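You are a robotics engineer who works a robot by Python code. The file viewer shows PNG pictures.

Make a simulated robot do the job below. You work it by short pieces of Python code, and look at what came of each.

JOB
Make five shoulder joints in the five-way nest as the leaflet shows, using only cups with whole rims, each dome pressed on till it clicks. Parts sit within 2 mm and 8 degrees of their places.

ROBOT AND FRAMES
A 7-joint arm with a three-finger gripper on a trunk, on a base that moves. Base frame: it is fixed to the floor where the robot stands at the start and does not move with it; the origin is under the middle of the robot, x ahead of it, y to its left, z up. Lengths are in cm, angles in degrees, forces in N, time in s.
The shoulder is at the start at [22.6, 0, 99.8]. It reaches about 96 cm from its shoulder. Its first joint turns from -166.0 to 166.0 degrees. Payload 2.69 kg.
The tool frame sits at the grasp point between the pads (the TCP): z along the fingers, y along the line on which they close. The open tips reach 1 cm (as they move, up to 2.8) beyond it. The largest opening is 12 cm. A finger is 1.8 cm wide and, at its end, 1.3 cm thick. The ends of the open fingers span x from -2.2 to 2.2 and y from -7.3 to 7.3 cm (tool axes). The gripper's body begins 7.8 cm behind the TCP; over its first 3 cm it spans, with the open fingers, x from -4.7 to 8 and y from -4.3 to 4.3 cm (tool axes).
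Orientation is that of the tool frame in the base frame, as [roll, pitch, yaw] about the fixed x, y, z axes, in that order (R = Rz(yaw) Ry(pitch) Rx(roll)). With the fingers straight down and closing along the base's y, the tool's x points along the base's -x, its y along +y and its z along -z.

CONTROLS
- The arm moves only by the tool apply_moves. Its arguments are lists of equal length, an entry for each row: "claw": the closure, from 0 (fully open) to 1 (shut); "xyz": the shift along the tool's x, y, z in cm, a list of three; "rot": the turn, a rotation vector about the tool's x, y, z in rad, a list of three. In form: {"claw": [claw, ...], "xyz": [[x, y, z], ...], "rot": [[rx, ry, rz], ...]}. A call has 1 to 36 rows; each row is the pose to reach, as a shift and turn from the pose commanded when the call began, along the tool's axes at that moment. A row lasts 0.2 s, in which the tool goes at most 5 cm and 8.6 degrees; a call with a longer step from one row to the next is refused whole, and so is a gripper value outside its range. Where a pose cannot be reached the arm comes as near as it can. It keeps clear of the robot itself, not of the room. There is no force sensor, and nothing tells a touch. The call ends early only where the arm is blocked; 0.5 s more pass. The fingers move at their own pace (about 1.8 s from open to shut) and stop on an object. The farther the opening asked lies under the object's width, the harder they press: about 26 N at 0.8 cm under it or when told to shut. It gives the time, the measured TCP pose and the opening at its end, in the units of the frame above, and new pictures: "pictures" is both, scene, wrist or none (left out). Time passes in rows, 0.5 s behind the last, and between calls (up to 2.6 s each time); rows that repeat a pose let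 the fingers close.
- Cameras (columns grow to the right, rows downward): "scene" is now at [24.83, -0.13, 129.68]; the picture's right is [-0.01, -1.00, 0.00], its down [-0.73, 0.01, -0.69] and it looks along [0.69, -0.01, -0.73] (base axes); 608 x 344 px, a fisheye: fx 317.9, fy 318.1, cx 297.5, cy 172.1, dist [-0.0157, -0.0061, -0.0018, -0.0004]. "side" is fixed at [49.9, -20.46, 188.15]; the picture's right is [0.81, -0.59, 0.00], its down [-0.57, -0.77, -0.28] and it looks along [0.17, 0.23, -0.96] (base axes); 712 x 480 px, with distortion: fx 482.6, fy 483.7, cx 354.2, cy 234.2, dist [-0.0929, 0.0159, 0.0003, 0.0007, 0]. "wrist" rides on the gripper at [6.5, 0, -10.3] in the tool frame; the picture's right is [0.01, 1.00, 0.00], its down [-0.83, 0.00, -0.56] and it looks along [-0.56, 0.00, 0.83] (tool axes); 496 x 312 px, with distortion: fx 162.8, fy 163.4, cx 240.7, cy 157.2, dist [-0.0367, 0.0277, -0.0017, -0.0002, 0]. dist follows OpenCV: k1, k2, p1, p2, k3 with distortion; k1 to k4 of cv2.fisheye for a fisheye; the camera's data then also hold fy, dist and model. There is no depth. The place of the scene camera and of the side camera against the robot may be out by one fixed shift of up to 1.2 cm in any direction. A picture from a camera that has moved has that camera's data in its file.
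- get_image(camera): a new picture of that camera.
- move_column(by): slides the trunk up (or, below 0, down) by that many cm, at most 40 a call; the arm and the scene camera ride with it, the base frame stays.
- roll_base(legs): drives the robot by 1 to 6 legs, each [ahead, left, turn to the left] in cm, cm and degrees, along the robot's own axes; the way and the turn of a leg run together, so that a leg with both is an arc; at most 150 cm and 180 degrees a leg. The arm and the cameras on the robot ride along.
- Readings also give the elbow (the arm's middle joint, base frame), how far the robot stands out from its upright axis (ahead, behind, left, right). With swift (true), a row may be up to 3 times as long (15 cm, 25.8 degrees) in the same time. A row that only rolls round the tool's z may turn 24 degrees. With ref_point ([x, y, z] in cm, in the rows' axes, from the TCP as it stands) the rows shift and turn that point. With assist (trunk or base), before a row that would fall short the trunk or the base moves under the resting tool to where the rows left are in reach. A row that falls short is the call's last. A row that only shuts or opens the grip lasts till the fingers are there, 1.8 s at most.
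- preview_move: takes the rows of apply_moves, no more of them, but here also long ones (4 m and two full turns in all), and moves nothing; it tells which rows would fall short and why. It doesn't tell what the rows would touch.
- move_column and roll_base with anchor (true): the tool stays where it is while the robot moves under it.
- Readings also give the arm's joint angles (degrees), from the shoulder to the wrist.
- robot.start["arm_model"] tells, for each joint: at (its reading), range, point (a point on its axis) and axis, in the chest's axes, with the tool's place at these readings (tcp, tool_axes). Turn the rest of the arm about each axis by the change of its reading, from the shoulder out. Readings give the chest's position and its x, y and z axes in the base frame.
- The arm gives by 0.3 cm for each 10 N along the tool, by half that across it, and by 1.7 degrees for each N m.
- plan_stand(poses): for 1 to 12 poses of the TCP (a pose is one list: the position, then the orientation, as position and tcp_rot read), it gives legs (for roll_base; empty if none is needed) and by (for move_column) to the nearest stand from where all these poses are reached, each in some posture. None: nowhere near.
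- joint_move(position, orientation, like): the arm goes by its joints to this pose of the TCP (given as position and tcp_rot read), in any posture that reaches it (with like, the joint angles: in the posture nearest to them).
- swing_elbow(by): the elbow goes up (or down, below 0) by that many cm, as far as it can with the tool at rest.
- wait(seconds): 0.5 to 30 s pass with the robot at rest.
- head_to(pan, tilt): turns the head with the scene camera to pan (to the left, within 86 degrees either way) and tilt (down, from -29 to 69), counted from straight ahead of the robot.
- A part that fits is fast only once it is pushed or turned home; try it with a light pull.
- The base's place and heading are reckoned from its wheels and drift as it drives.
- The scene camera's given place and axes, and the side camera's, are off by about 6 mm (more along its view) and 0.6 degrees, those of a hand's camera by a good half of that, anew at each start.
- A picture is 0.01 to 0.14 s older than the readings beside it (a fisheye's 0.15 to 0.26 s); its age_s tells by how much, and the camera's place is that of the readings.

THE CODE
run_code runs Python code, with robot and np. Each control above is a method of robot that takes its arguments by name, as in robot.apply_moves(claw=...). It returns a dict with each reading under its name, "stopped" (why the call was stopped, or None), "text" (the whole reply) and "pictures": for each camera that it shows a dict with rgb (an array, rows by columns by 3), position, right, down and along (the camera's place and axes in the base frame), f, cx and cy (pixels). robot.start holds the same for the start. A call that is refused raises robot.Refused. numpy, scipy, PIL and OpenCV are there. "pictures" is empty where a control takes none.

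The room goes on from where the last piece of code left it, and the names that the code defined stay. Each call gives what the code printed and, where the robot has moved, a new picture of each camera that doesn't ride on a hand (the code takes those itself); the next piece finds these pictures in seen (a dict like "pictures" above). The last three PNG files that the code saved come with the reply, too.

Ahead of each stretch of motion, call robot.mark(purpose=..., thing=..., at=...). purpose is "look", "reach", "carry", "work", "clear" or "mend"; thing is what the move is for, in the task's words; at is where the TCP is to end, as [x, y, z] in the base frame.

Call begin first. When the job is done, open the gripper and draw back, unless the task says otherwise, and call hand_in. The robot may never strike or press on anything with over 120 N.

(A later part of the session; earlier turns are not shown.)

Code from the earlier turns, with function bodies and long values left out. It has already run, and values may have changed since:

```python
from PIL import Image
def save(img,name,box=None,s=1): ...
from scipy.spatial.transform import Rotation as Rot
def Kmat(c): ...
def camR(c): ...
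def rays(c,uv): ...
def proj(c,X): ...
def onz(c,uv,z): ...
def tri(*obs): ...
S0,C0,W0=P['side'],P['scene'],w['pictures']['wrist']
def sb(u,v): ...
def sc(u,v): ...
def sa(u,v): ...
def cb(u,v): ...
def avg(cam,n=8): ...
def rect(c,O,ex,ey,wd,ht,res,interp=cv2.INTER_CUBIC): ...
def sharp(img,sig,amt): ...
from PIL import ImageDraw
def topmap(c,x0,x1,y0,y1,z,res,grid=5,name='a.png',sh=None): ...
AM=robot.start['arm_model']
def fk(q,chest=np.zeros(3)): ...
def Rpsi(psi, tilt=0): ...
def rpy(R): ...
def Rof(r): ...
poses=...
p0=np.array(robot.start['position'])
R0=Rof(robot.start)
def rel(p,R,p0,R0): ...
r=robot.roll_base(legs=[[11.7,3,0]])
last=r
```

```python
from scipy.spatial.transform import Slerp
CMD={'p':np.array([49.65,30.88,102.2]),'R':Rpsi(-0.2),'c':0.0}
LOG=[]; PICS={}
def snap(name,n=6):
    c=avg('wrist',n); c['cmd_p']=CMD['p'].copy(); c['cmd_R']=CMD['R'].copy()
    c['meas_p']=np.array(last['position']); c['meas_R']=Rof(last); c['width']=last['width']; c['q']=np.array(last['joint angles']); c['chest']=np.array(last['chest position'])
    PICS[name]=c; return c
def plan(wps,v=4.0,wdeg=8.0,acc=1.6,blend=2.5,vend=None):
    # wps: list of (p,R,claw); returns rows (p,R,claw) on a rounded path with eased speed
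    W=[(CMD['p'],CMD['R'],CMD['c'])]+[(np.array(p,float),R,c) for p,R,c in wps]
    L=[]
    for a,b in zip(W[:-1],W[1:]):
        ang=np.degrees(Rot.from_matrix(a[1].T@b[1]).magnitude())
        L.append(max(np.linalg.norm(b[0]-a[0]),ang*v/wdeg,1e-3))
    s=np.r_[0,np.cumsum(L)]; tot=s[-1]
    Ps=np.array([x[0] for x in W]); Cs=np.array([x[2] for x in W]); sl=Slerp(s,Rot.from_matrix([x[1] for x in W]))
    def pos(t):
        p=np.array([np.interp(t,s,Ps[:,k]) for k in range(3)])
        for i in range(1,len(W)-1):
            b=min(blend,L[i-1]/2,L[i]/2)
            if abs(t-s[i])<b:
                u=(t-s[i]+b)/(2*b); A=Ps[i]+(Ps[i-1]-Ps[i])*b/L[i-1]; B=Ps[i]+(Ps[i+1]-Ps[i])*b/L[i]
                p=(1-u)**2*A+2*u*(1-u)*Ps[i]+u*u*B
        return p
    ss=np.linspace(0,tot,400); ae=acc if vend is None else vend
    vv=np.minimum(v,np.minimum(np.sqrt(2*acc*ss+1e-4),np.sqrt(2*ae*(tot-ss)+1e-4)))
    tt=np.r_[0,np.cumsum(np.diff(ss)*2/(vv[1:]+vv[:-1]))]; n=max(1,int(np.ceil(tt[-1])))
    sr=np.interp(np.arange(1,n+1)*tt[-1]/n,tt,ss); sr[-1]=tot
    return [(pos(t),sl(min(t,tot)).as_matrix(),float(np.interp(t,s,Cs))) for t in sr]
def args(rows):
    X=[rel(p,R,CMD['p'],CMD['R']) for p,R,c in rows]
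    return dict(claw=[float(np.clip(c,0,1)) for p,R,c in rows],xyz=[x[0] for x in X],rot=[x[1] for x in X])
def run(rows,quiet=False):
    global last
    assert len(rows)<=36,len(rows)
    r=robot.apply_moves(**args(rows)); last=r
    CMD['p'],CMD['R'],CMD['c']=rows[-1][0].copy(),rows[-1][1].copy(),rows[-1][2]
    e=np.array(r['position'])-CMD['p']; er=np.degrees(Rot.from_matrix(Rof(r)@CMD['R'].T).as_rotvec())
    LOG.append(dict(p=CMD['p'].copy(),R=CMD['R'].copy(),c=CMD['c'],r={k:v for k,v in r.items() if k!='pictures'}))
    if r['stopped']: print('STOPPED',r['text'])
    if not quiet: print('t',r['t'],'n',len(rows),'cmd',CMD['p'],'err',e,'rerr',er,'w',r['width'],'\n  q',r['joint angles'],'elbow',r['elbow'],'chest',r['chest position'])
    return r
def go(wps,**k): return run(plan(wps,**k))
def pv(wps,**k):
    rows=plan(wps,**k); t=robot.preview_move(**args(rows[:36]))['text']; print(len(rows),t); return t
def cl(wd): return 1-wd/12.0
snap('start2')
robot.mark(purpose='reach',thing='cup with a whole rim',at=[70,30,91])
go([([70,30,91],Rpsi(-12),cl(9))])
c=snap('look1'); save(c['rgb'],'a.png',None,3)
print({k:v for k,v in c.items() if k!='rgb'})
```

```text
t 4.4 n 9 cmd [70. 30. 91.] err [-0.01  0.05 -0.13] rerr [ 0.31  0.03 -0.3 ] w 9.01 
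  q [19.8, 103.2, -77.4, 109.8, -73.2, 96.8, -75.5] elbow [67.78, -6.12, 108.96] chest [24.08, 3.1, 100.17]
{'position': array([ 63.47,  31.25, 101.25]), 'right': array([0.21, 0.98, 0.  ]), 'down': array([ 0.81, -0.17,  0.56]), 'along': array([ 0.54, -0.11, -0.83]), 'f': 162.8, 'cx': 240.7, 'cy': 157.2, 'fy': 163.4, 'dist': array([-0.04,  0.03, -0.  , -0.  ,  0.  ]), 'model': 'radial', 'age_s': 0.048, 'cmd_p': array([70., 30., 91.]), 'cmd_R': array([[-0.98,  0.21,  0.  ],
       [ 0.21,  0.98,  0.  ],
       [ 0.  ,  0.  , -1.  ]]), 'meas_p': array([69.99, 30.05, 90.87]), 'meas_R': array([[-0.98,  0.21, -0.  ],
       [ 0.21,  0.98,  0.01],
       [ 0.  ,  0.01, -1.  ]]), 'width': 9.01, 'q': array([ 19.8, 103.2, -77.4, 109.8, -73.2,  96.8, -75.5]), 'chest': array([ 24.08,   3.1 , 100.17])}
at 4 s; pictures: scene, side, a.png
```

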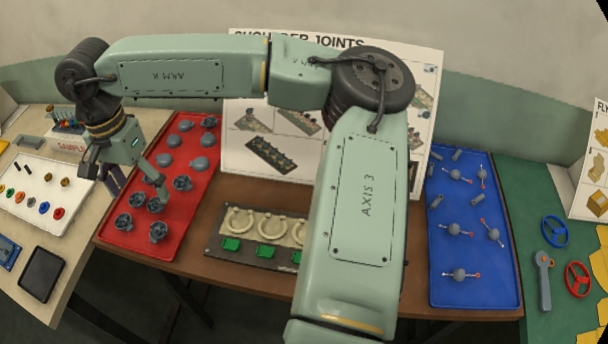

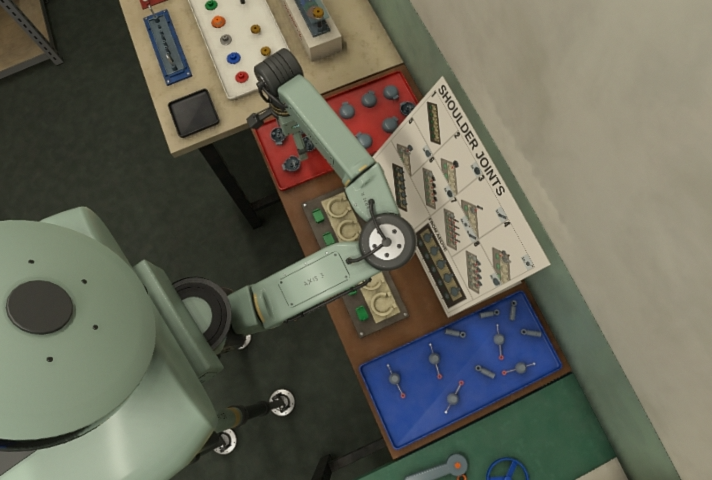

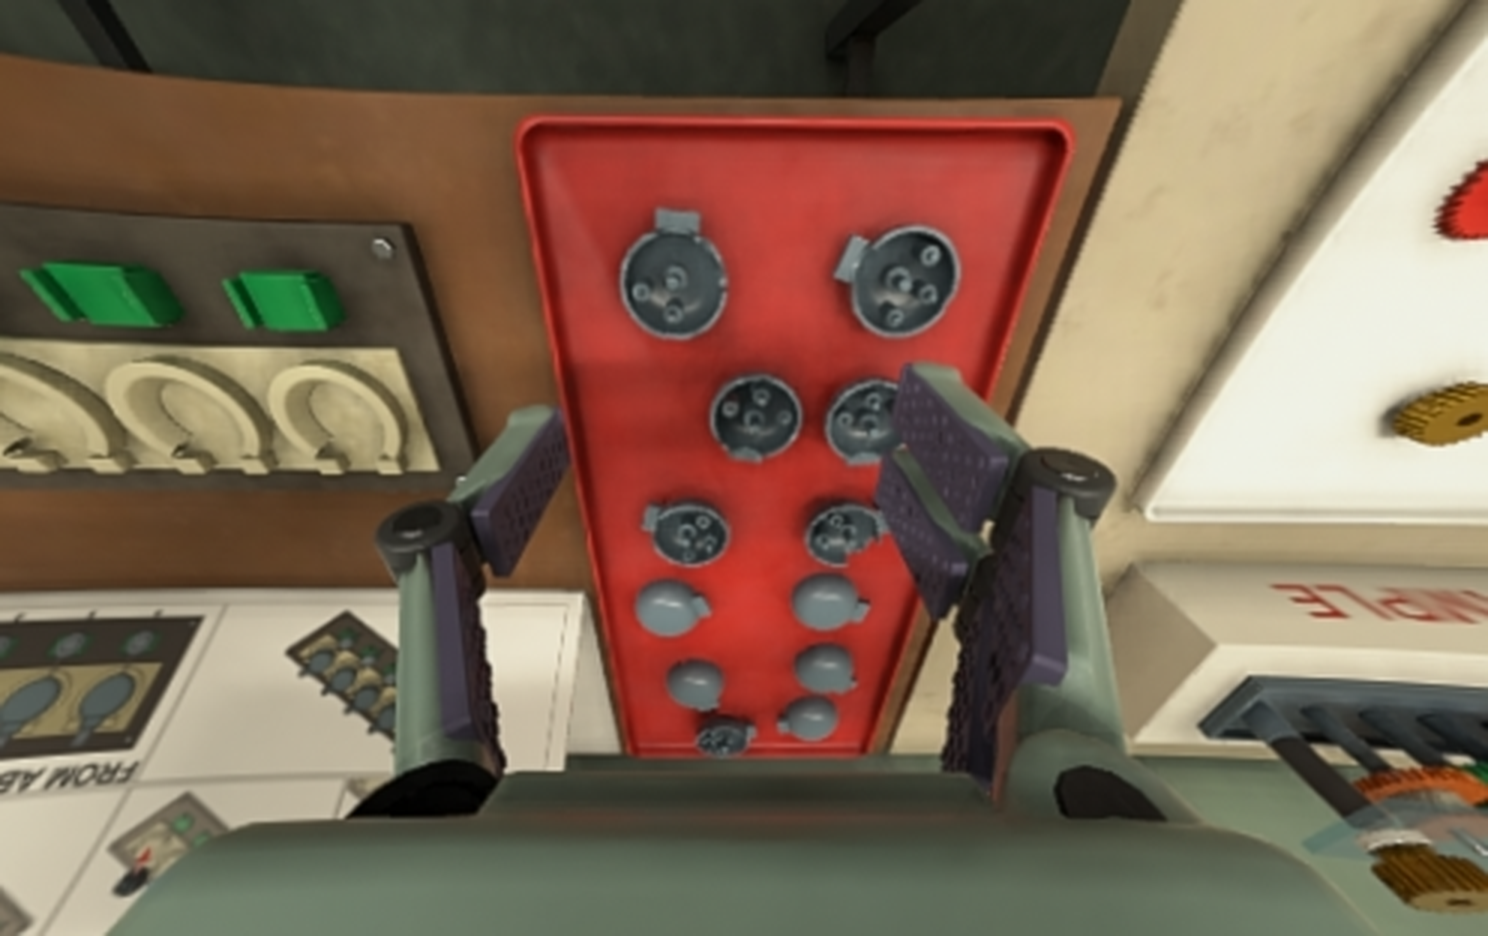

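```python
c=snap('look1',16)
save(sharp(c['rgb'],1,0.7),'a.png',(195,60,335,200),9)
save(sharp(c['rgb'],1,0.7),'b.png',(200,155,310,260),12)
C1=avg('scene',12)
save(sharp(C1['rgb'],1,0.7),'c.png',(100,100,320,280),6)
```

```text
at 4 s; pictures: a.png, b.png, c.png
```

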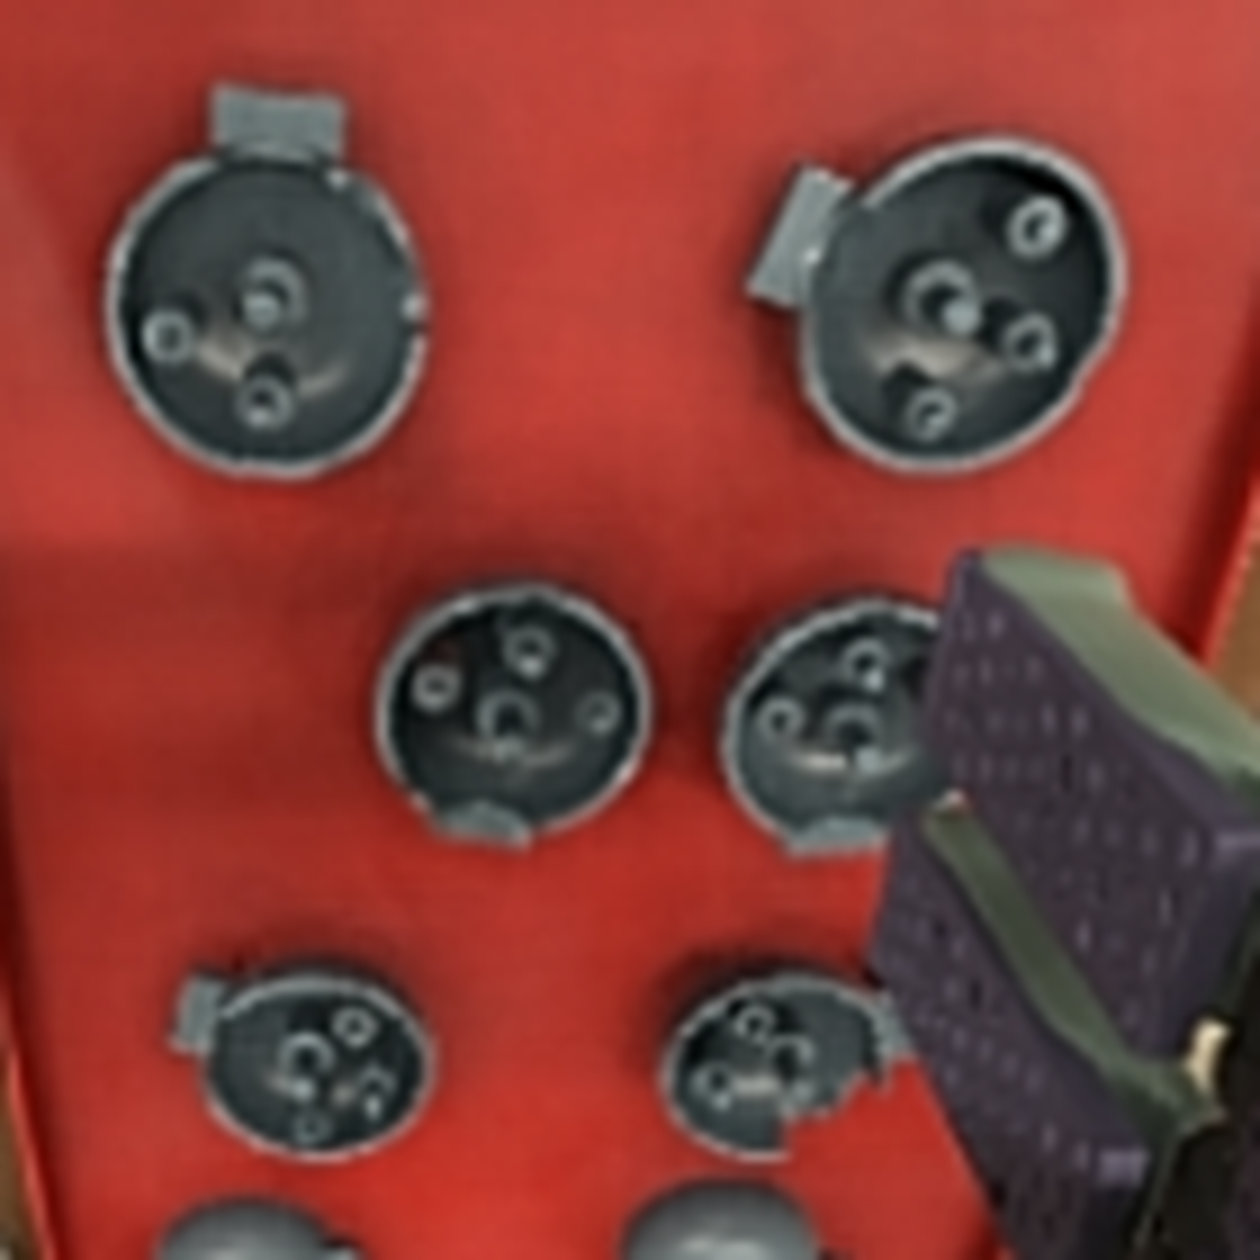

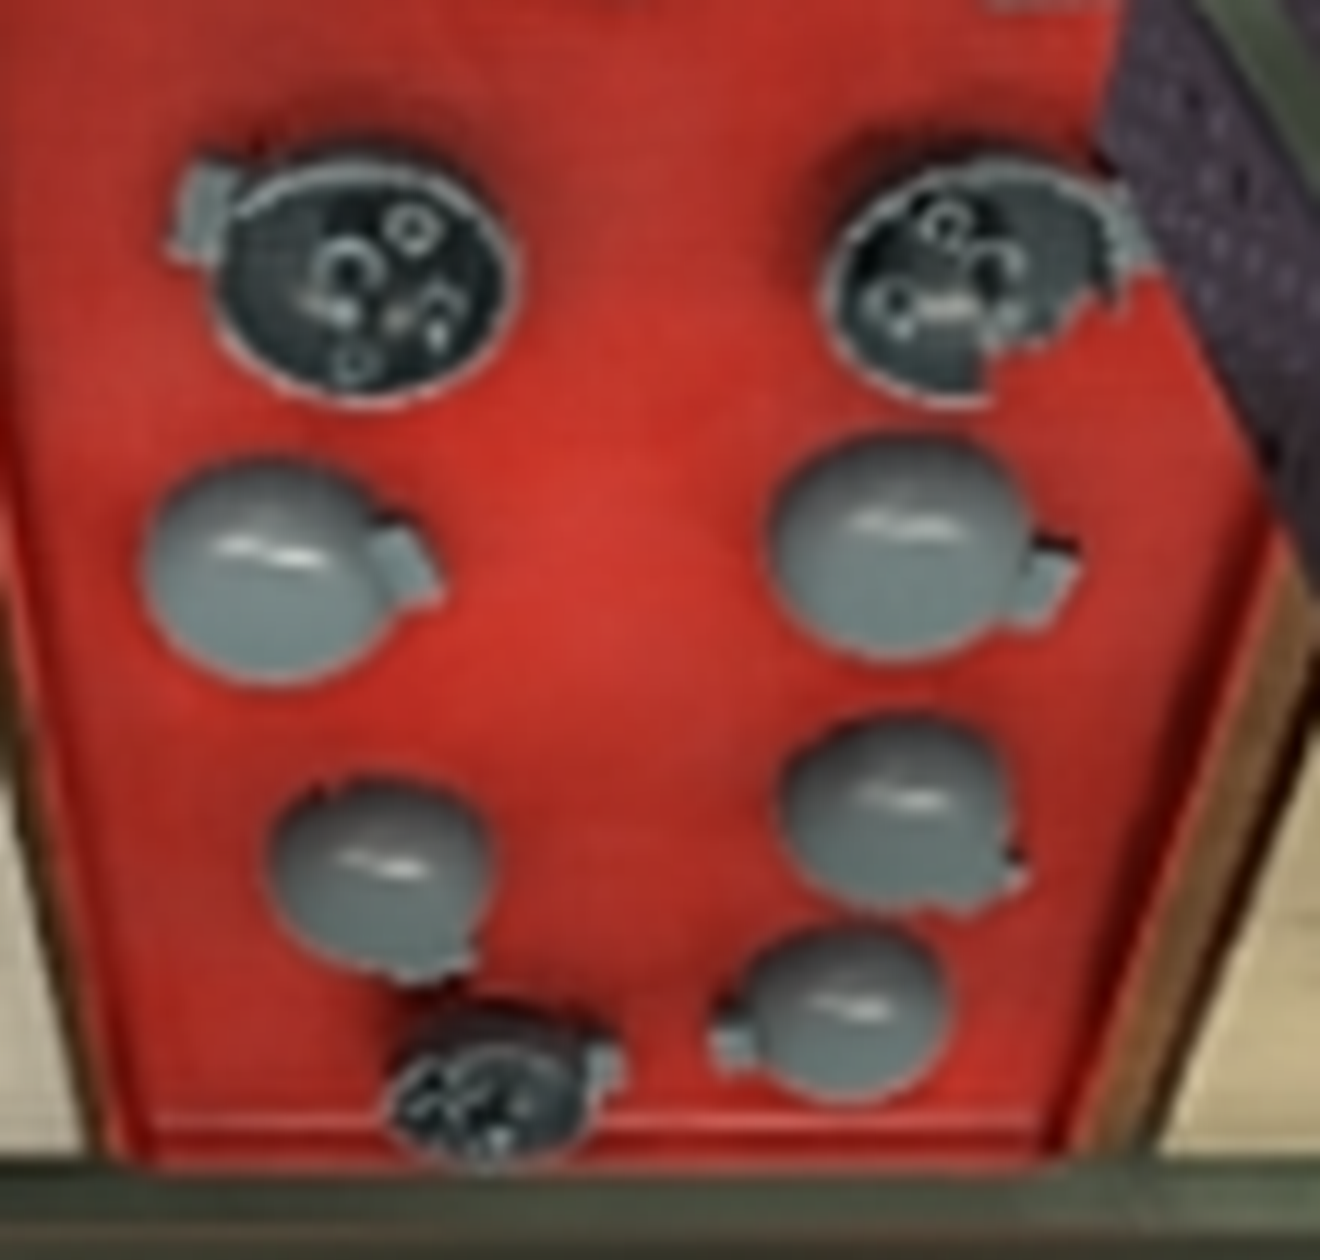

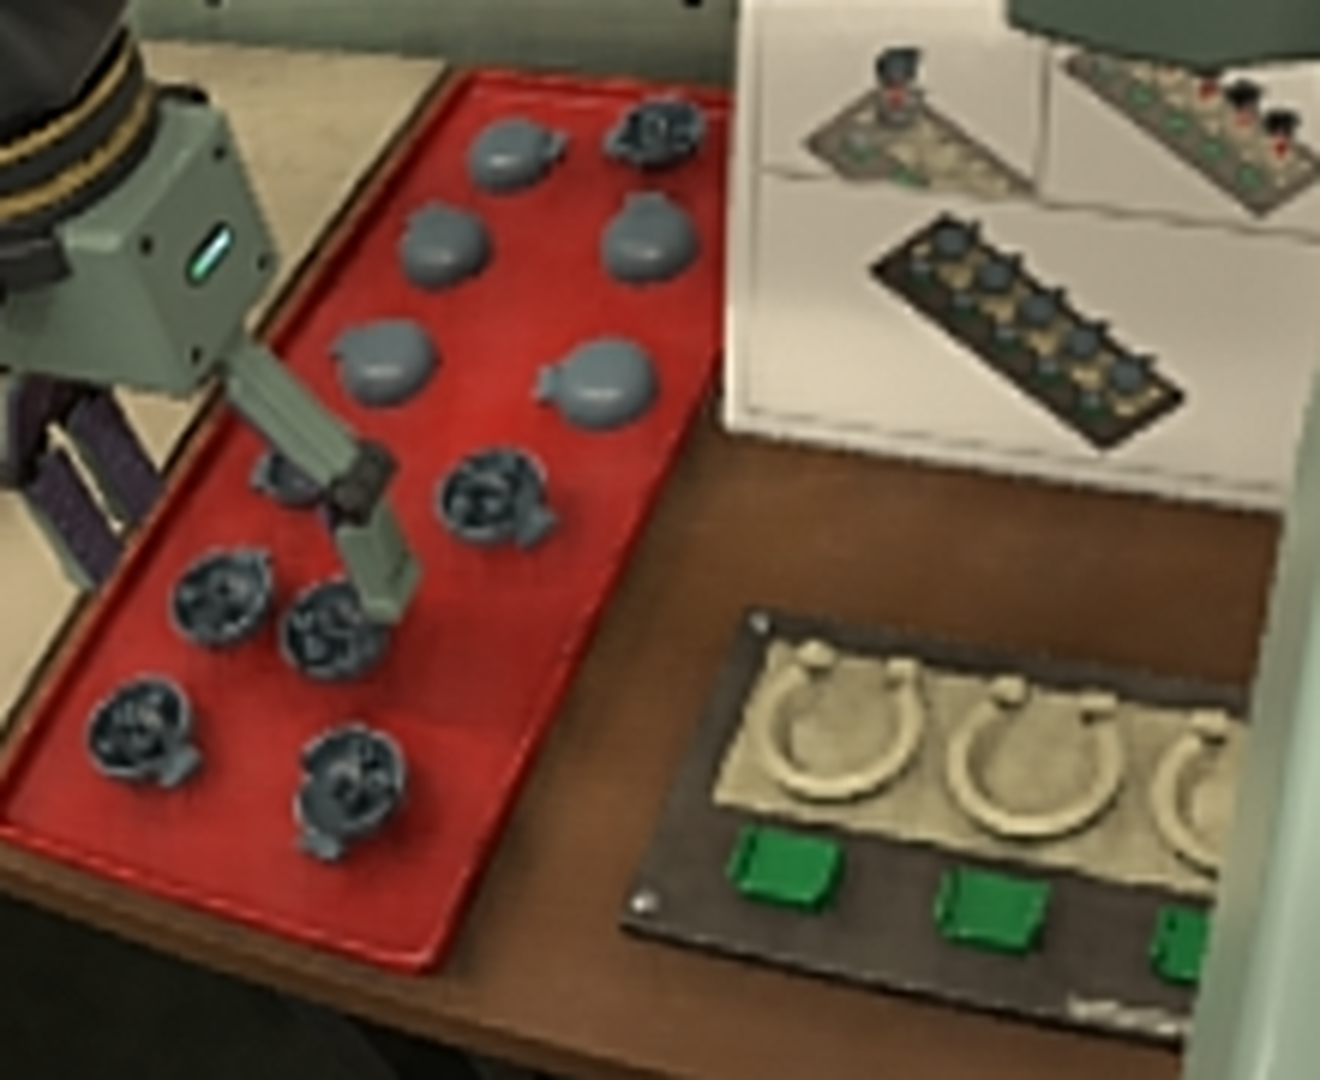

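```python
c=PICS['look1']
def z1(u,v): return (195+u/9-.44,60+v/9-.44)
for nm,uv in dict(A=z1(267,312),B=z1(962,305),C=z1(514,712),E=z1(318,1068)).items():
    print(nm,onz(c,uv,83.0))
robot.mark(purpose='reach',thing='cup with a whole rim',at=[78.4,25.6,88.5])
go([([78.4,25.6,88.5],Rpsi(-122),cl(5.2))])
c=snap('E_hover',10); save(c['rgb'],'a.png',None,3)
```

```text
A [[67.1  28.75 83.  ]]
B [[68.74 36.9  83.  ]]
C [[72.97 30.72 83.  ]]
E [[78.7  26.47 83.  ]]
t 8.1 n 17 cmd [78.4 25.6 88.5] err [-0.07  0.1   0.07] rerr [0.19 0.12 0.1 ] w 5.2 
  q [25.1, 108.2, -86.7, 100.8, -71.4, 89.7, 17.8] elbow [66.33, -8.42, 111.1] chest [24.19, 3.06, 99.72]
at 8 s; pictures: scene, side, a.png
```

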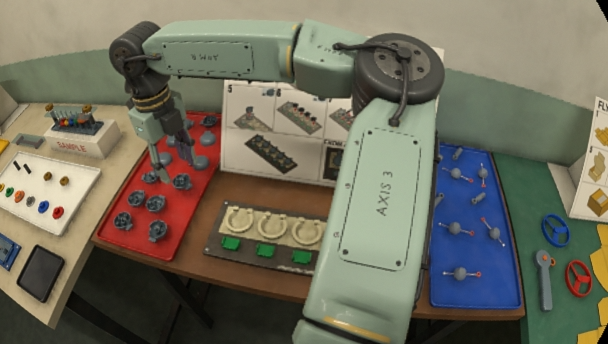

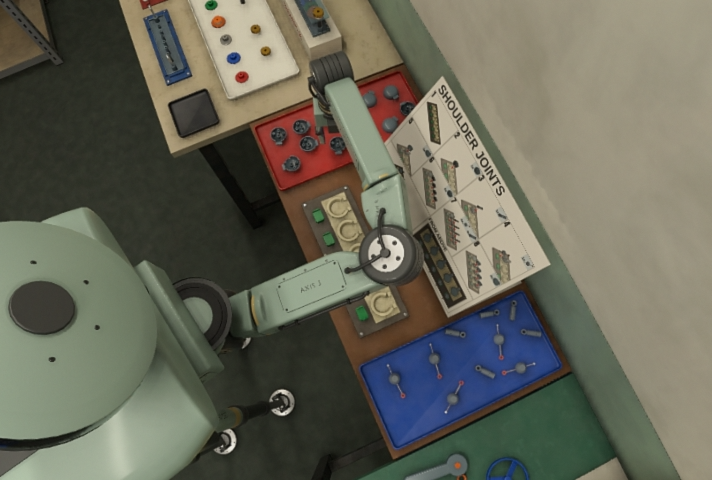

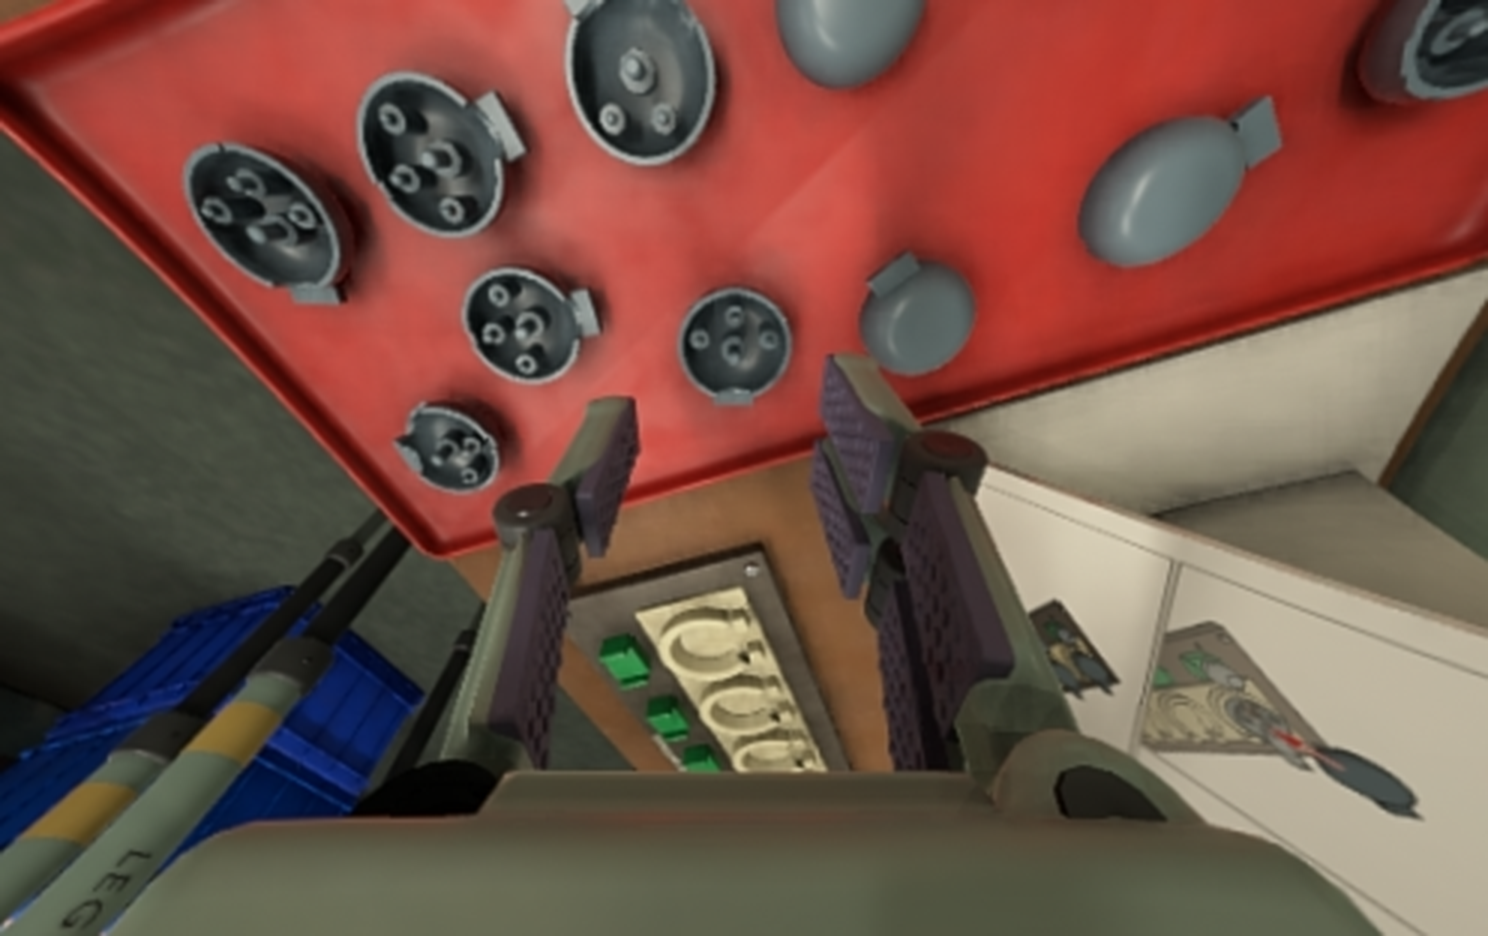

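```python
def zoom(c,box,s,name,amt=0.7,pts=None,lines=None,gam=1.0,step=10):
    img=sharp(c['rgb'],1,amt)
    if gam!=1: img=255*(img/255)**gam
    im=Image.fromarray(img.astype(np.uint8)).crop(box); im=im.resize((im.width*s,im.height*s),Image.BICUBIC); d=ImageDraw.Draw(im)
    f=lambda u,v:((u-box[0]+.5)*s-.5,(v-box[1]+.5)*s-.5)
    for u in range(int(np.ceil(box[0]/step))*step,box[2],step):
        x=f(u,0)[0]; d.line([(x,0),(x,8)],fill=(255,255,0)); d.text((x-8,9),str(u),fill=(255,255,0))
    for v in range(int(np.ceil(box[1]/step))*step,box[3],step):
        y=f(0,v)[1]; d.line([(0,y),(8,y)],fill=(255,255,0)); d.text((10,y-5),str(v),fill=(255,255,0))
    if pts is not None:
        for u,v in pts:
            x,y=f(u,v); d.line([(x-4,y),(x+4,y)],fill=(0,255,0)); d.line([(x,y-4),(x,y+4)],fill=(0,255,0))
    if lines is not None:
        cols=[(0,255,0),(255,255,0),(0,255,255),(255,0,255),(255,128,0),(255,255,255)]
        for i,l in enumerate(lines): d.line([f(u,v) for u,v in l],fill=cols[i%6])
    if name: im.save(name)
    return im
c=snap('E_hover',20)
zoom(c,(50,0,250,170),7,'a.png')
zoom(c,(180,70,340,260),7,'b.png')
zoom(c,(330,180,490,290),9,'c.png')
```

```text
at 8 s; pictures: a.png, b.png, c.png
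```

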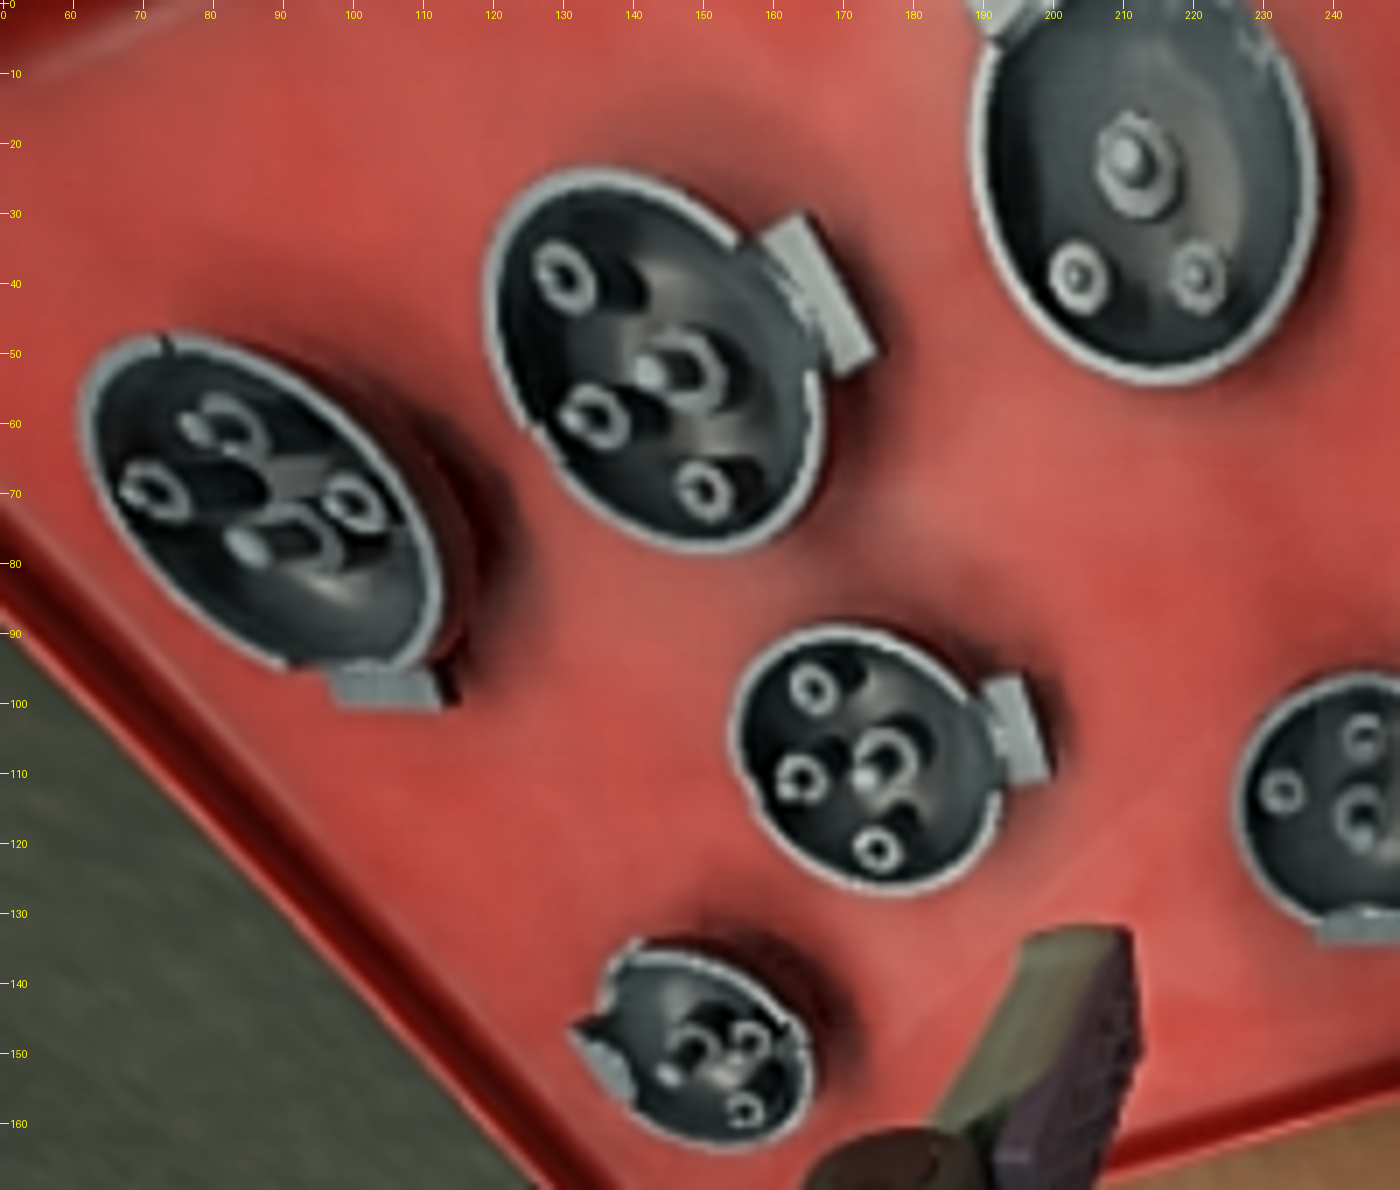

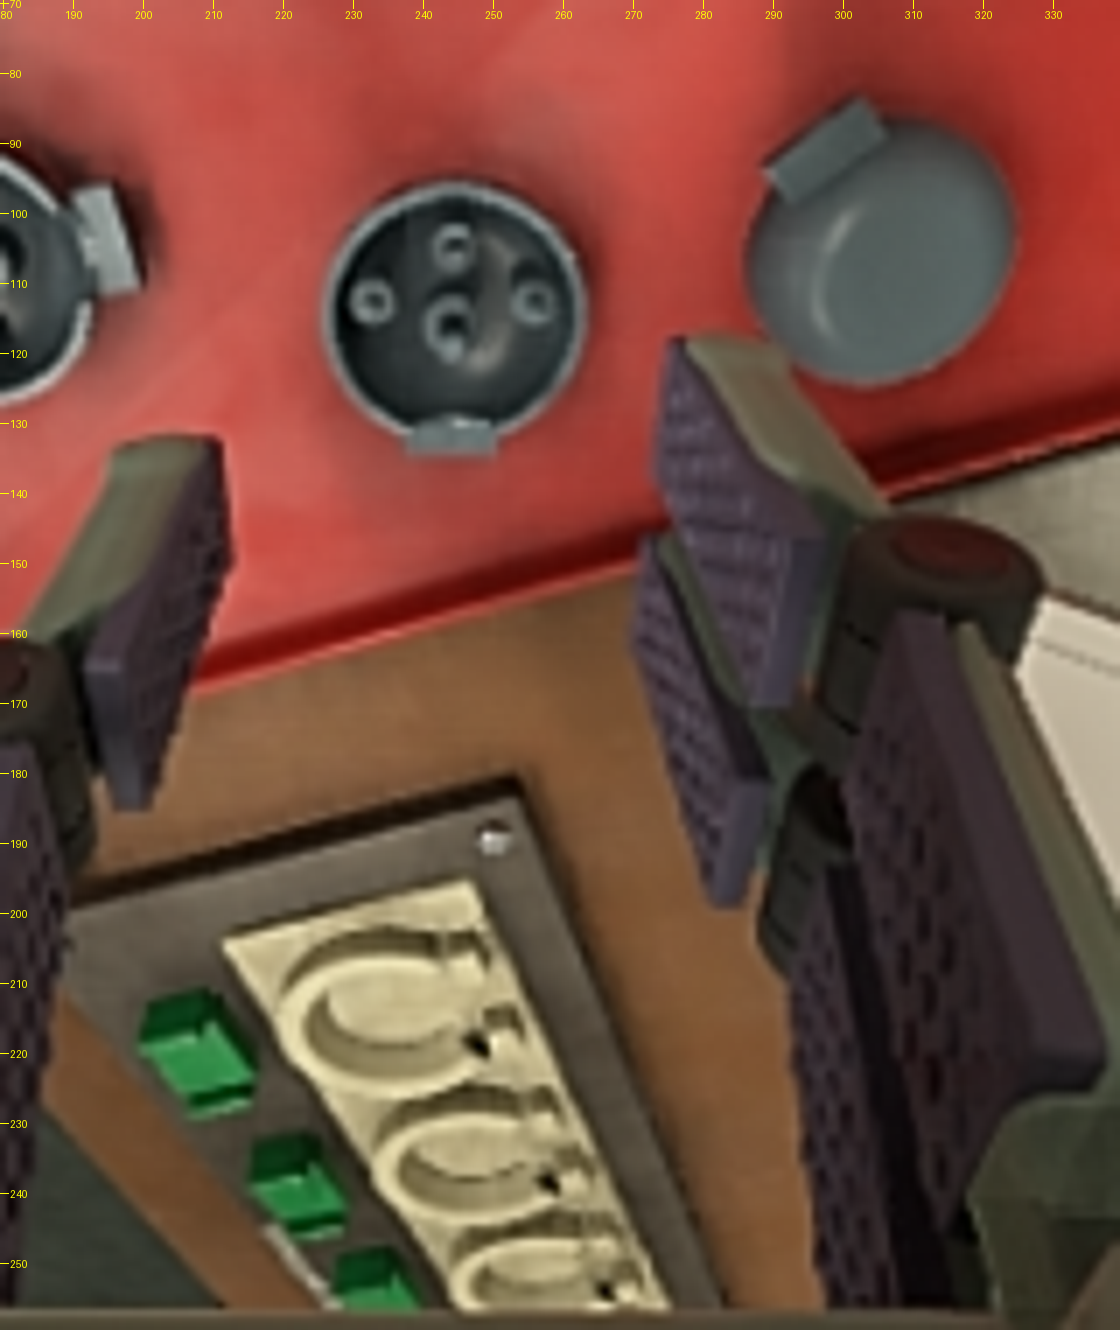

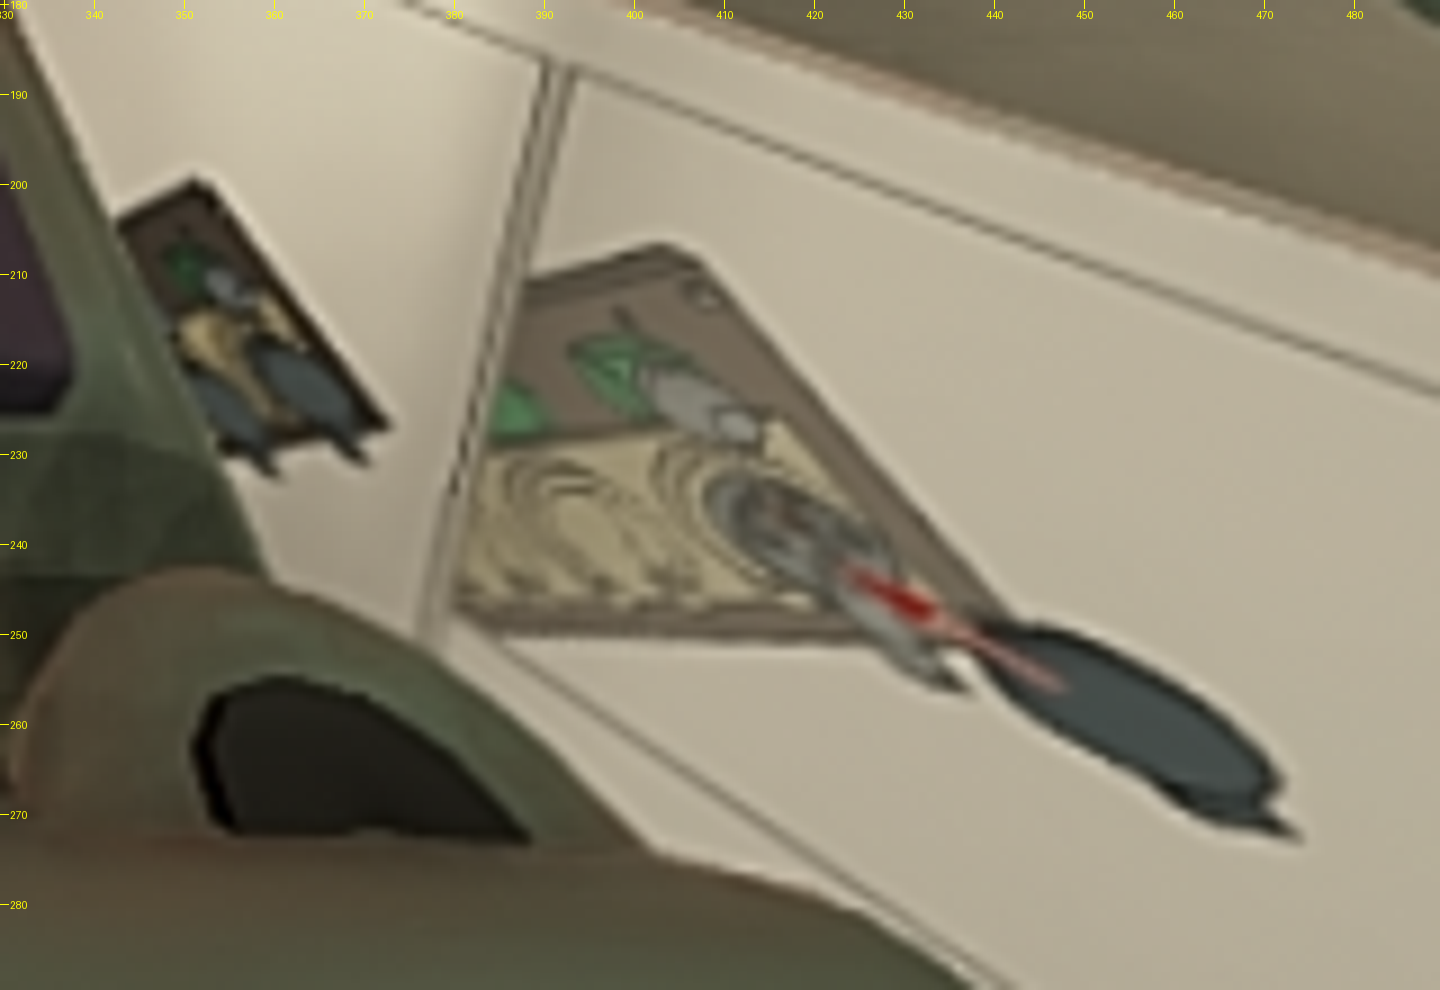

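```python
from scipy.optimize import least_squares
from scipy.ndimage import map_coordinates, gaussian_filter, gaussian_filter1d
for k,c in PICS.items():
    print(k,'in meas',c['meas_R'].T@(c['position']-c['meas_p']),'in cmd',c['cmd_R'].T@(c['position']-c['cmd_p']))
    print('   ',np.round((camR(c)@c['meas_R']).ravel(),4).tolist()); print('   ',np.round((camR(c)@c['cmd_R']).ravel(),4).tolist())
    p,R,_=fk(c['q'],c['chest']); print('   fk-cmd',p-c['cmd_p'],np.degrees(Rot.from_matrix(R@c['cmd_R'].T).as_rotvec()),'meas-cmd',c['meas_p']-c['cmd_p'],np.degrees(Rot.from_matrix(c['meas_R']@c['cmd_R'].T).as_rotvec()))
c=W0;print(R0.T@(c['position']-p0),np.round((camR(c)@R0).ravel(),4).tolist())
for i in range(3):
    g=robot.get_image(camera='wrist')['pictures']['wrist']; print(g['position'].tolist(),g['along'].tolist())
```

```text
start2 in meas [  6.57  -0.09 -10.45] in cmd [  6.69  -0.12 -10.33]
    [0.0062, 1.0, 0.0004, -0.8305, 0.0053, -0.5569, -0.5569, 0.0031, 0.8306]
    [0.0062, 1.0, -0.0014, -0.8296, 0.0044, -0.5584, -0.5584, 0.0046, 0.8296]
   fk-cmd [-0.13  0.06  0.02] [ 0.04 -0.14  0.24] meas-cmd [-0.1  -0.01 -0.11] [ 0.1 -0.1  0. ]
look1 in meas [  6.64  -0.16 -10.37] in cmd [  6.65  -0.13 -10.25]
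    [0.0059, 1.0, 0.0011, -0.8309, 0.0055, -0.5564, -0.5564, 0.0024, 0.8309]
    [0.0006, 1.0, -0.0042, -0.8318, -0.0018, -0.555, -0.555, 0.0038, 0.8318]
   fk-cmd [-0.13  0.35  0.02] [0.24 0.01 0.  ] meas-cmd [-0.01  0.05 -0.13] [ 0.31  0.03 -0.3 ]
E_hover in meas [  6.45   0.12 -10.24] in cmd [  6.48   0.03 -10.32]
    [0.0052, 1.0, -0.0006, -0.8296, 0.004, -0.5583, -0.5583, 0.0034, 0.8296]
    [0.0069, 1.0, 0.0029, -0.8306, 0.0074, -0.5569, -0.5569, 0.0014, 0.8306]
   fk-cmd [0.01 0.36 0.06] [0.05 0.11 0.38] meas-cmd [-0.07  0.1   0.07] [0.19 0.12 0.1 ]
[  6.54  -0.   -10.15] [0.0086, 1.0, -0.0021, -0.8309, 0.006, -0.5564, -0.5563, 0.0065, 0.8309]
[81.86, 31.08, 98.82] [-0.2939, -0.473, -0.8306]
[81.86, 31.08, 98.82] [-0.2939, -0.473, -0.8306]
[81.86, 31.08, 98.82] [-0.2939, -0.473, -0.8306]
at 8 s; pictures: none, as the robot has not moved
```

```python
HE_R0=np.array([[0.0062,1,0.0],[-0.8305,0.005,-0.557],[-0.557,0.0035,0.8305]]);U,_,Vt=np.linalg.svd(HE_R0);HE_R0=U@Vt
HE_p0=np.array([6.5,0,-10.3])
PAR={}; PRI={}   # name -> array ; name -> (mean, sigma)
def setp(n,v,sig=None,mean=None):
    PAR[n]=np.array(v,float).ravel()
    if sig is not None: PRI[n]=(np.array(v if mean is None else mean,float).ravel(),np.broadcast_to(np.array(sig,float),PAR[n].shape).copy())
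setp('he',np.zeros(6),[.3,.3,.3,.4,.4,.4]); setp('intr',np.zeros(3),[0.01,0.01,0.01])
def rv(d): return Rot.from_rotvec(np.radians(d)).as_matrix()
def toolpose(v,Pm=None):
    Pm=Pm or PAR; c=PICS[v]; d=Pm.get('d_'+v,np.zeros(6))
    return c['cmd_p']+d[:3], rv(d[3:])@c['cmd_R']
def cam(v,Pm=None):
    Pm=Pm or PAR; c=dict(PICS[v])
    if 'cmd_p' in c:
        p,R=toolpose(v,Pm); he=Pm['he']
        c['position']=p+R@(HE_p0+he[:3]); M=(HE_R0@rv(he[3:]).T)@R.T
        c['f']=c['f']*(1+Pm['intr'][0]/100);c['fy']=c['fy']*(1+Pm['intr'][0]/100);c['cx']+=Pm['intr'][1];c['cy']+=Pm['intr'][2]
    else:
        d=Pm.get('d_'+c['grp'],np.zeros(6)); c['position']=c['position']+d[:3]; M=camR(c)@rv(d[3:]).T
    c['right'],c['down'],c['along']=M; return c
def addview(v,sp=0.06,sr=0.15):
    setp('d_'+v,np.zeros(6),[sp]*3+[sr]*3)
def gray(v,key='g'):
    c=PICS[v]
    if key not in c:
        im=c['rgb'].astype(np.float64)
        c[key]={'g':lambda:im[...,1],'y':lambda:im.mean(2),'r':lambda:im[...,0],'b':lambda:im[...,2],
          'rg':lambda:im[...,0]-(im[...,1]+im[...,2])/2,'br':lambda:im[...,2]-(im[...,0]+im[...,1])/2,'gr':lambda:im[...,1]-(im[...,0]+im[...,2])/2,'yb':lambda:(im[...,0]+im[...,1])/2-im[...,2]}[key]()
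    return c[key]
class Curve:
    # fn(P)->Nx3 points in order; kind 'ridge' (bright line), 'valley', 'edge+'/'edge-' (rises/falls toward the normal), 'edge' either
    def __init__(s,view,fn,kind='ridge',ch='g',rng=2.0,sig=0.35,thr=6,mask=None,ref=None,sm=0.6):
        s.__dict__.update(locals())
    def measure(s,Pm=None,rng=None):
        Pm=Pm or PAR; rng=rng or s.rng; c=cam(s.view,Pm); uv=proj(c,s.fn(Pm)); t=np.gradient(uv,axis=0); t/=np.linalg.norm(t,axis=1)[:,None]+1e-9
        n=np.c_[t[:,1],-t[:,0]]
        if s.ref is not None:
            o=proj(c,s.ref(Pm))[0]; n*=np.sign(((uv-o)*n).sum(1))[:,None]
        im=gray(s.view,s.ch); ds=np.arange(-rng-2,rng+2.01,0.1); Q=uv[:,None]+n[:,None]*ds[None,:,None]
        pr=np.mean([map_coordinates(im,[Q[...,1]+k*t[:,None,1],Q[...,0]+k*t[:,None,0]],order=3,mode='nearest') for k in(-.5,0,.5)],0)
        if s.kind in('ridge','valley'):
            sc=-gaussian_filter1d(pr,s.sm*10,axis=1,order=2,mode='nearest')*100*(1 if s.kind=='ridge' else -1)
        else:
            sc=gaussian_filter1d(pr,s.sm*10,axis=1,order=1,mode='nearest')*10; sc={'edge+':sc,'edge-':-sc,'edge':abs(sc)}[s.kind]
        ok=abs(ds)<=rng+1e-6; sc=sc[:,ok]; dd=ds[ok]; i=sc.argmax(1); best=sc.max(1)
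        H,Wd=im.shape
        good=(best>s.thr)&(i>0)&(i<len(dd)-1)&(uv[:,0]>2)&(uv[:,0]<Wd-3)&(uv[:,1]>2)&(uv[:,1]<H-3)
        if s.mask is not None: good&=s.mask(uv)
        s.m=uv+n*dd[i][:,None]; s.n=n; s.good=good
    def res(s,Pm,c): return (((proj(c,s.fn(Pm))-s.m)*s.n).sum(1))[s.good]/s.sig
class Pt:
    def __init__(s,view,fn,uv,sig=0.5): s.view=view;s.fn=fn;s.uv=np.array(uv,float);s.sig=sig
    def measure(s,*a,**k): pass
    def res(s,Pm,c): return (proj(c,s.fn(Pm))-s.uv).ravel()/s.sig
def solve(obs,free,iters=3,show=True,rngs=None):
    idx={};k=0
    for n in free: idx[n]=slice(k,k+len(PAR[n]));k+=len(PAR[n])
    def unpack(x):
        Pm=dict(PAR)
        for n in free: Pm[n]=x[idx[n]]
        return Pm
    def F(x):
        Pm=unpack(x); cs={}; out=[]
        for o in obs:
            if o.view not in cs: cs[o.view]=cam(o.view,Pm)
            r=o.res(Pm,cs[o.view]); out.append(np.sign(r)*np.sqrt(2*2.25*(np.sqrt(1+r*r/2.25)-1)))
        for n in free:
            if n in PRI: out.append((Pm[n]-PRI[n][0])/PRI[n][1])
        return np.concatenate(out)
    for it in range(iters):
        for o in obs: o.measure(rng=None if rngs is None else rngs[it])
        x=np.concatenate([PAR[n] for n in free])
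        for j in range(3):
            r0=F(x); J=np.array([(F(x+1e-4*e)-r0)/1e-4 for e in np.eye(len(x))]).T
            Hs=J.T@J+1e-6*np.eye(len(x)); dx=-np.linalg.solve(Hs,J.T@r0); a=1.0
            while a>0.05 and (F(x+a*dx)**2).sum()>(r0**2).sum(): a/=2
            x=x+a*dx
            if abs(a*dx).max()<2e-3: break
        for n in free: PAR[n]=x[idx[n]].copy()
    sd=np.sqrt(np.diag(np.linalg.inv(Hs))); r0=F(x)
    if show:
        print('rms',round(float(np.sqrt((r0**2).mean())),2),'n',len(r0))
        for n in free: print('  ',n,np.round(PAR[n],3).tolist(),'+-',np.round(sd[idx[n]],2).tolist())
    return sd
def showfit(view,obs,box,s,name,gam=1.0,extra=None):
    c=cam(view); L=[proj(c,o.fn(PAR)) for o in obs if o.view==view and isinstance(o,Curve)]
    pts=[p for o in obs if o.view==view and isinstance(o,Pt) for p in proj(c,o.fn(PAR))]
    if extra: L+=[proj(c,e) for e in extra]
    return zoom(c,box,s,name,pts=pts,lines=L,gam=gam)
def Rz(a): a=np.radians(a); return np.array([[np.cos(a),-np.sin(a),0],[np.sin(a),np.cos(a),0],[0,0,1]])
def arc(cx,cy,z,r,a0=0,a1=360,n=24):
    a=np.radians(np.linspace(a0,a1,n,endpoint=(a1-a0)<360)); return np.c_[cx+r*np.cos(a),cy+r*np.sin(a),np.full(n,z)]
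# cup: x toward the neck, z=0 at the rim
setp('rim',[1.9],.3); setp('sock',[-0.45,1.2,-0.1,0.25],.3); setp('cboss',[0.0,-0.6,0.33,0.3],[.1,.5,.2,.5]); setp('fboss',[-1.2,-0.2,0.27,0.2],[.3,.5,.2,.5]); setp('zrim',[83.0],2)
def cupX(nm): return lambda Pm,X: np.atleast_2d(X)@Rz(Pm[nm][2]).T+np.r_[Pm[nm][:2],Pm['zrim']]
def cupobs(view,T,inner=True,mask=None,rim=True):
    O=[]
    if rim:
      for a0,a1 in((32,163),(197,328)): O.append(Curve(view,lambda Pm,a0=a0,a1=a1:T(Pm,arc(0,0,0,Pm['rim'][0],a0,a1,20)),mask=mask))
    if inner:
        for sg in(1,-1): O.append(Curve(view,lambda Pm,sg=sg:T(Pm,arc(Pm['sock'][0],sg*Pm['sock'][1],Pm['sock'][2],Pm['sock'][3],n=10)),rng=1.2,mask=mask))
        O.append(Curve(view,lambda Pm:T(Pm,arc(Pm['cboss'][0],0,Pm['cboss'][1],Pm['cboss'][2],n=12)),rng=1.2,sig=.5,mask=mask))
        O.append(Curve(view,lambda Pm:T(Pm,arc(Pm['fboss'][0],0,Pm['fboss'][1],Pm['fboss'][2],n=10)),rng=1.2,sig=.5,mask=mask))
    return O
for nm,v in dict(A=(67.1,28.7,170),B=(68.7,36.9,-122),C=(73,30.7,-28),D=(74.3,35.5,-15),E=(78.7,26,-122),F=(80.3,33.7,95),G=(98.3,23.5,90)).items(): setp('cup'+nm,v)
for v in('look1','E_hover'): addview(v)
def sockP(nm,sg): return lambda Pm:cupX('cup'+nm)(Pm,[Pm['sock'][0],sg*Pm['sock'][1],Pm['sock'][2]])
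def ctip(nm): return lambda Pm:cupX('cup'+nm)(Pm,[Pm['cboss'][0],0,Pm['cboss'][3]])
def fring(nm): return lambda Pm:cupX('cup'+nm)(Pm,[Pm['fboss'][0],0,Pm['fboss'][1]])
def cring(nm): return lambda Pm:cupX('cup'+nm)(Pm,[Pm['cboss'][0],0,Pm['cboss'][1]])
def zz(x0,y0,s): return lambda x,y:(x0+(x+.5)/s-.5,y0+(y+.5)/s-.5)
za=zz(50,0,7);zb=zz(180,70,7)
L1='look1';EH='E_hover'
pts=[Pt(L1,sockP('B',-1),z1(1036,228)),Pt(L1,sockP('B',1),z1(929,414)),Pt(L1,ctip('B'),z1(960,316)),Pt(L1,fring('B'),z1(1028,342)),
 Pt(L1,sockP('C',-1),z1(436,687)),Pt(L1,sockP('C',1),z1(598,714)),Pt(L1,fring('C'),z1(528,648)),Pt(L1,cring('C'),z1(508,715)),
 Pt(L1,sockP('D',-1),z1(779,719)),Pt(L1,fring('D'),z1(864,662)),Pt(L1,ctip('D'),z1(864,755)),
 Pt(L1,sockP('E',-1),z1(354,1025)),Pt(L1,sockP('E',1),z1(311,1127)),Pt(L1,ctip('E'),z1(303,1088)),
 Pt(EH,sockP('B',-1),za(155,491)),Pt(EH,sockP('B',1),za(356,503)),Pt(EH,ctip('B'),za(247,547)),
 Pt(EH,sockP('D',1),za(566,277)),Pt(EH,sockP('D',-1),za(703,491)),Pt(EH,ctip('D'),za(651,372)),Pt(EH,fring('D'),za(598,416)),
 Pt(EH,sockP('C',1),za(814,688)),Pt(EH,sockP('C',-1),za(877,849)),Pt(EH,ctip('C'),za(866,778)),Pt(EH,fring('C'),za(801,778)),
 Pt(EH,sockP('E',-1),zb(372,301)),Pt(EH,sockP('E',1),zb(534,300)),Pt(EH,fring('E'),zb(453,244)),Pt(EH,cring('E'),zb(450,322)),Pt(EH,ctip('E'),zb(451,348))]
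fr=['he','d_look1','d_E_hover','zrim','sock','cboss','fboss']+['cup'+n for n in 'BCDE']
solve(pts,fr)
```

```text
rms 0.33 n 91
   he [0.177, -0.076, -0.015, 0.126, 0.585, 0.049] +- [0.26, 0.14, 0.3, 0.28, 0.29, 0.39]
   d_look1 [-0.003, -0.003, -0.03, 0.031, 0.042, -0.047] +- [0.06, 0.06, 0.06, 0.15, 0.15, 0.14]
   d_E_hover [0.003, 0.003, 0.031, 0.042, 0.016, 0.043] +- [0.06, 0.06, 0.06, 0.15, 0.15, 0.14]
   zrim [82.311] +- [0.56]
   sock [-0.488, 1.205, -0.109, 0.25] +- [0.09, 0.03, 0.21, 0.3]
   cboss [0.011, -0.616, 0.33, 0.371] +- [0.09, 0.23, 0.2, 0.21]
   fboss [-1.256, -0.274, 0.27, 0.2] +- [0.1, 0.21, 0.2, 0.5]
   cupB [68.744, 36.974, -123.399] +- [0.15, 0.31, 1.08]
   cupC [73.43, 30.614, -22.39] +- [0.11, 0.15, 1.33]
   cupD [74.707, 35.57, -9.163] +- [0.14, 0.27, 1.26]
   cupE [79.065, 26.128, -121.522] +- [0.17, 0.11, 1.38]
at 8 s; pictures: none, as the robot has not moved
```

```python
def hcat(ims,name):
    Wd=sum(i.width for i in ims);H=max(i.height for i in ims); o=Image.new('RGB',(Wd,H)); x=0
    for i in ims: o.paste(i,(x,0)); x+=i.width
    o.save(name); return o
c=PICS['E_hover']; hcat([zoom(c,(170,110,230,210),11,None,gam=.7),zoom(c,(255,110,315,210),11,None,gam=.7)],'a.png')
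c=PICS['look1']; hcat([zoom(c,(140,115,200,215),11,None,gam=.7),zoom(c,(282,115,342,215),11,None,gam=.7)],'b.png')
c=PICS['start2']; hcat([zoom(c,(112,122,172,222),11,None,gam=.7),zoom(c,(308,122,382,222),11,None,gam=.7)],'c.png')
```

```text
at 8 s; pictures: a.png, b.png, c.png
```

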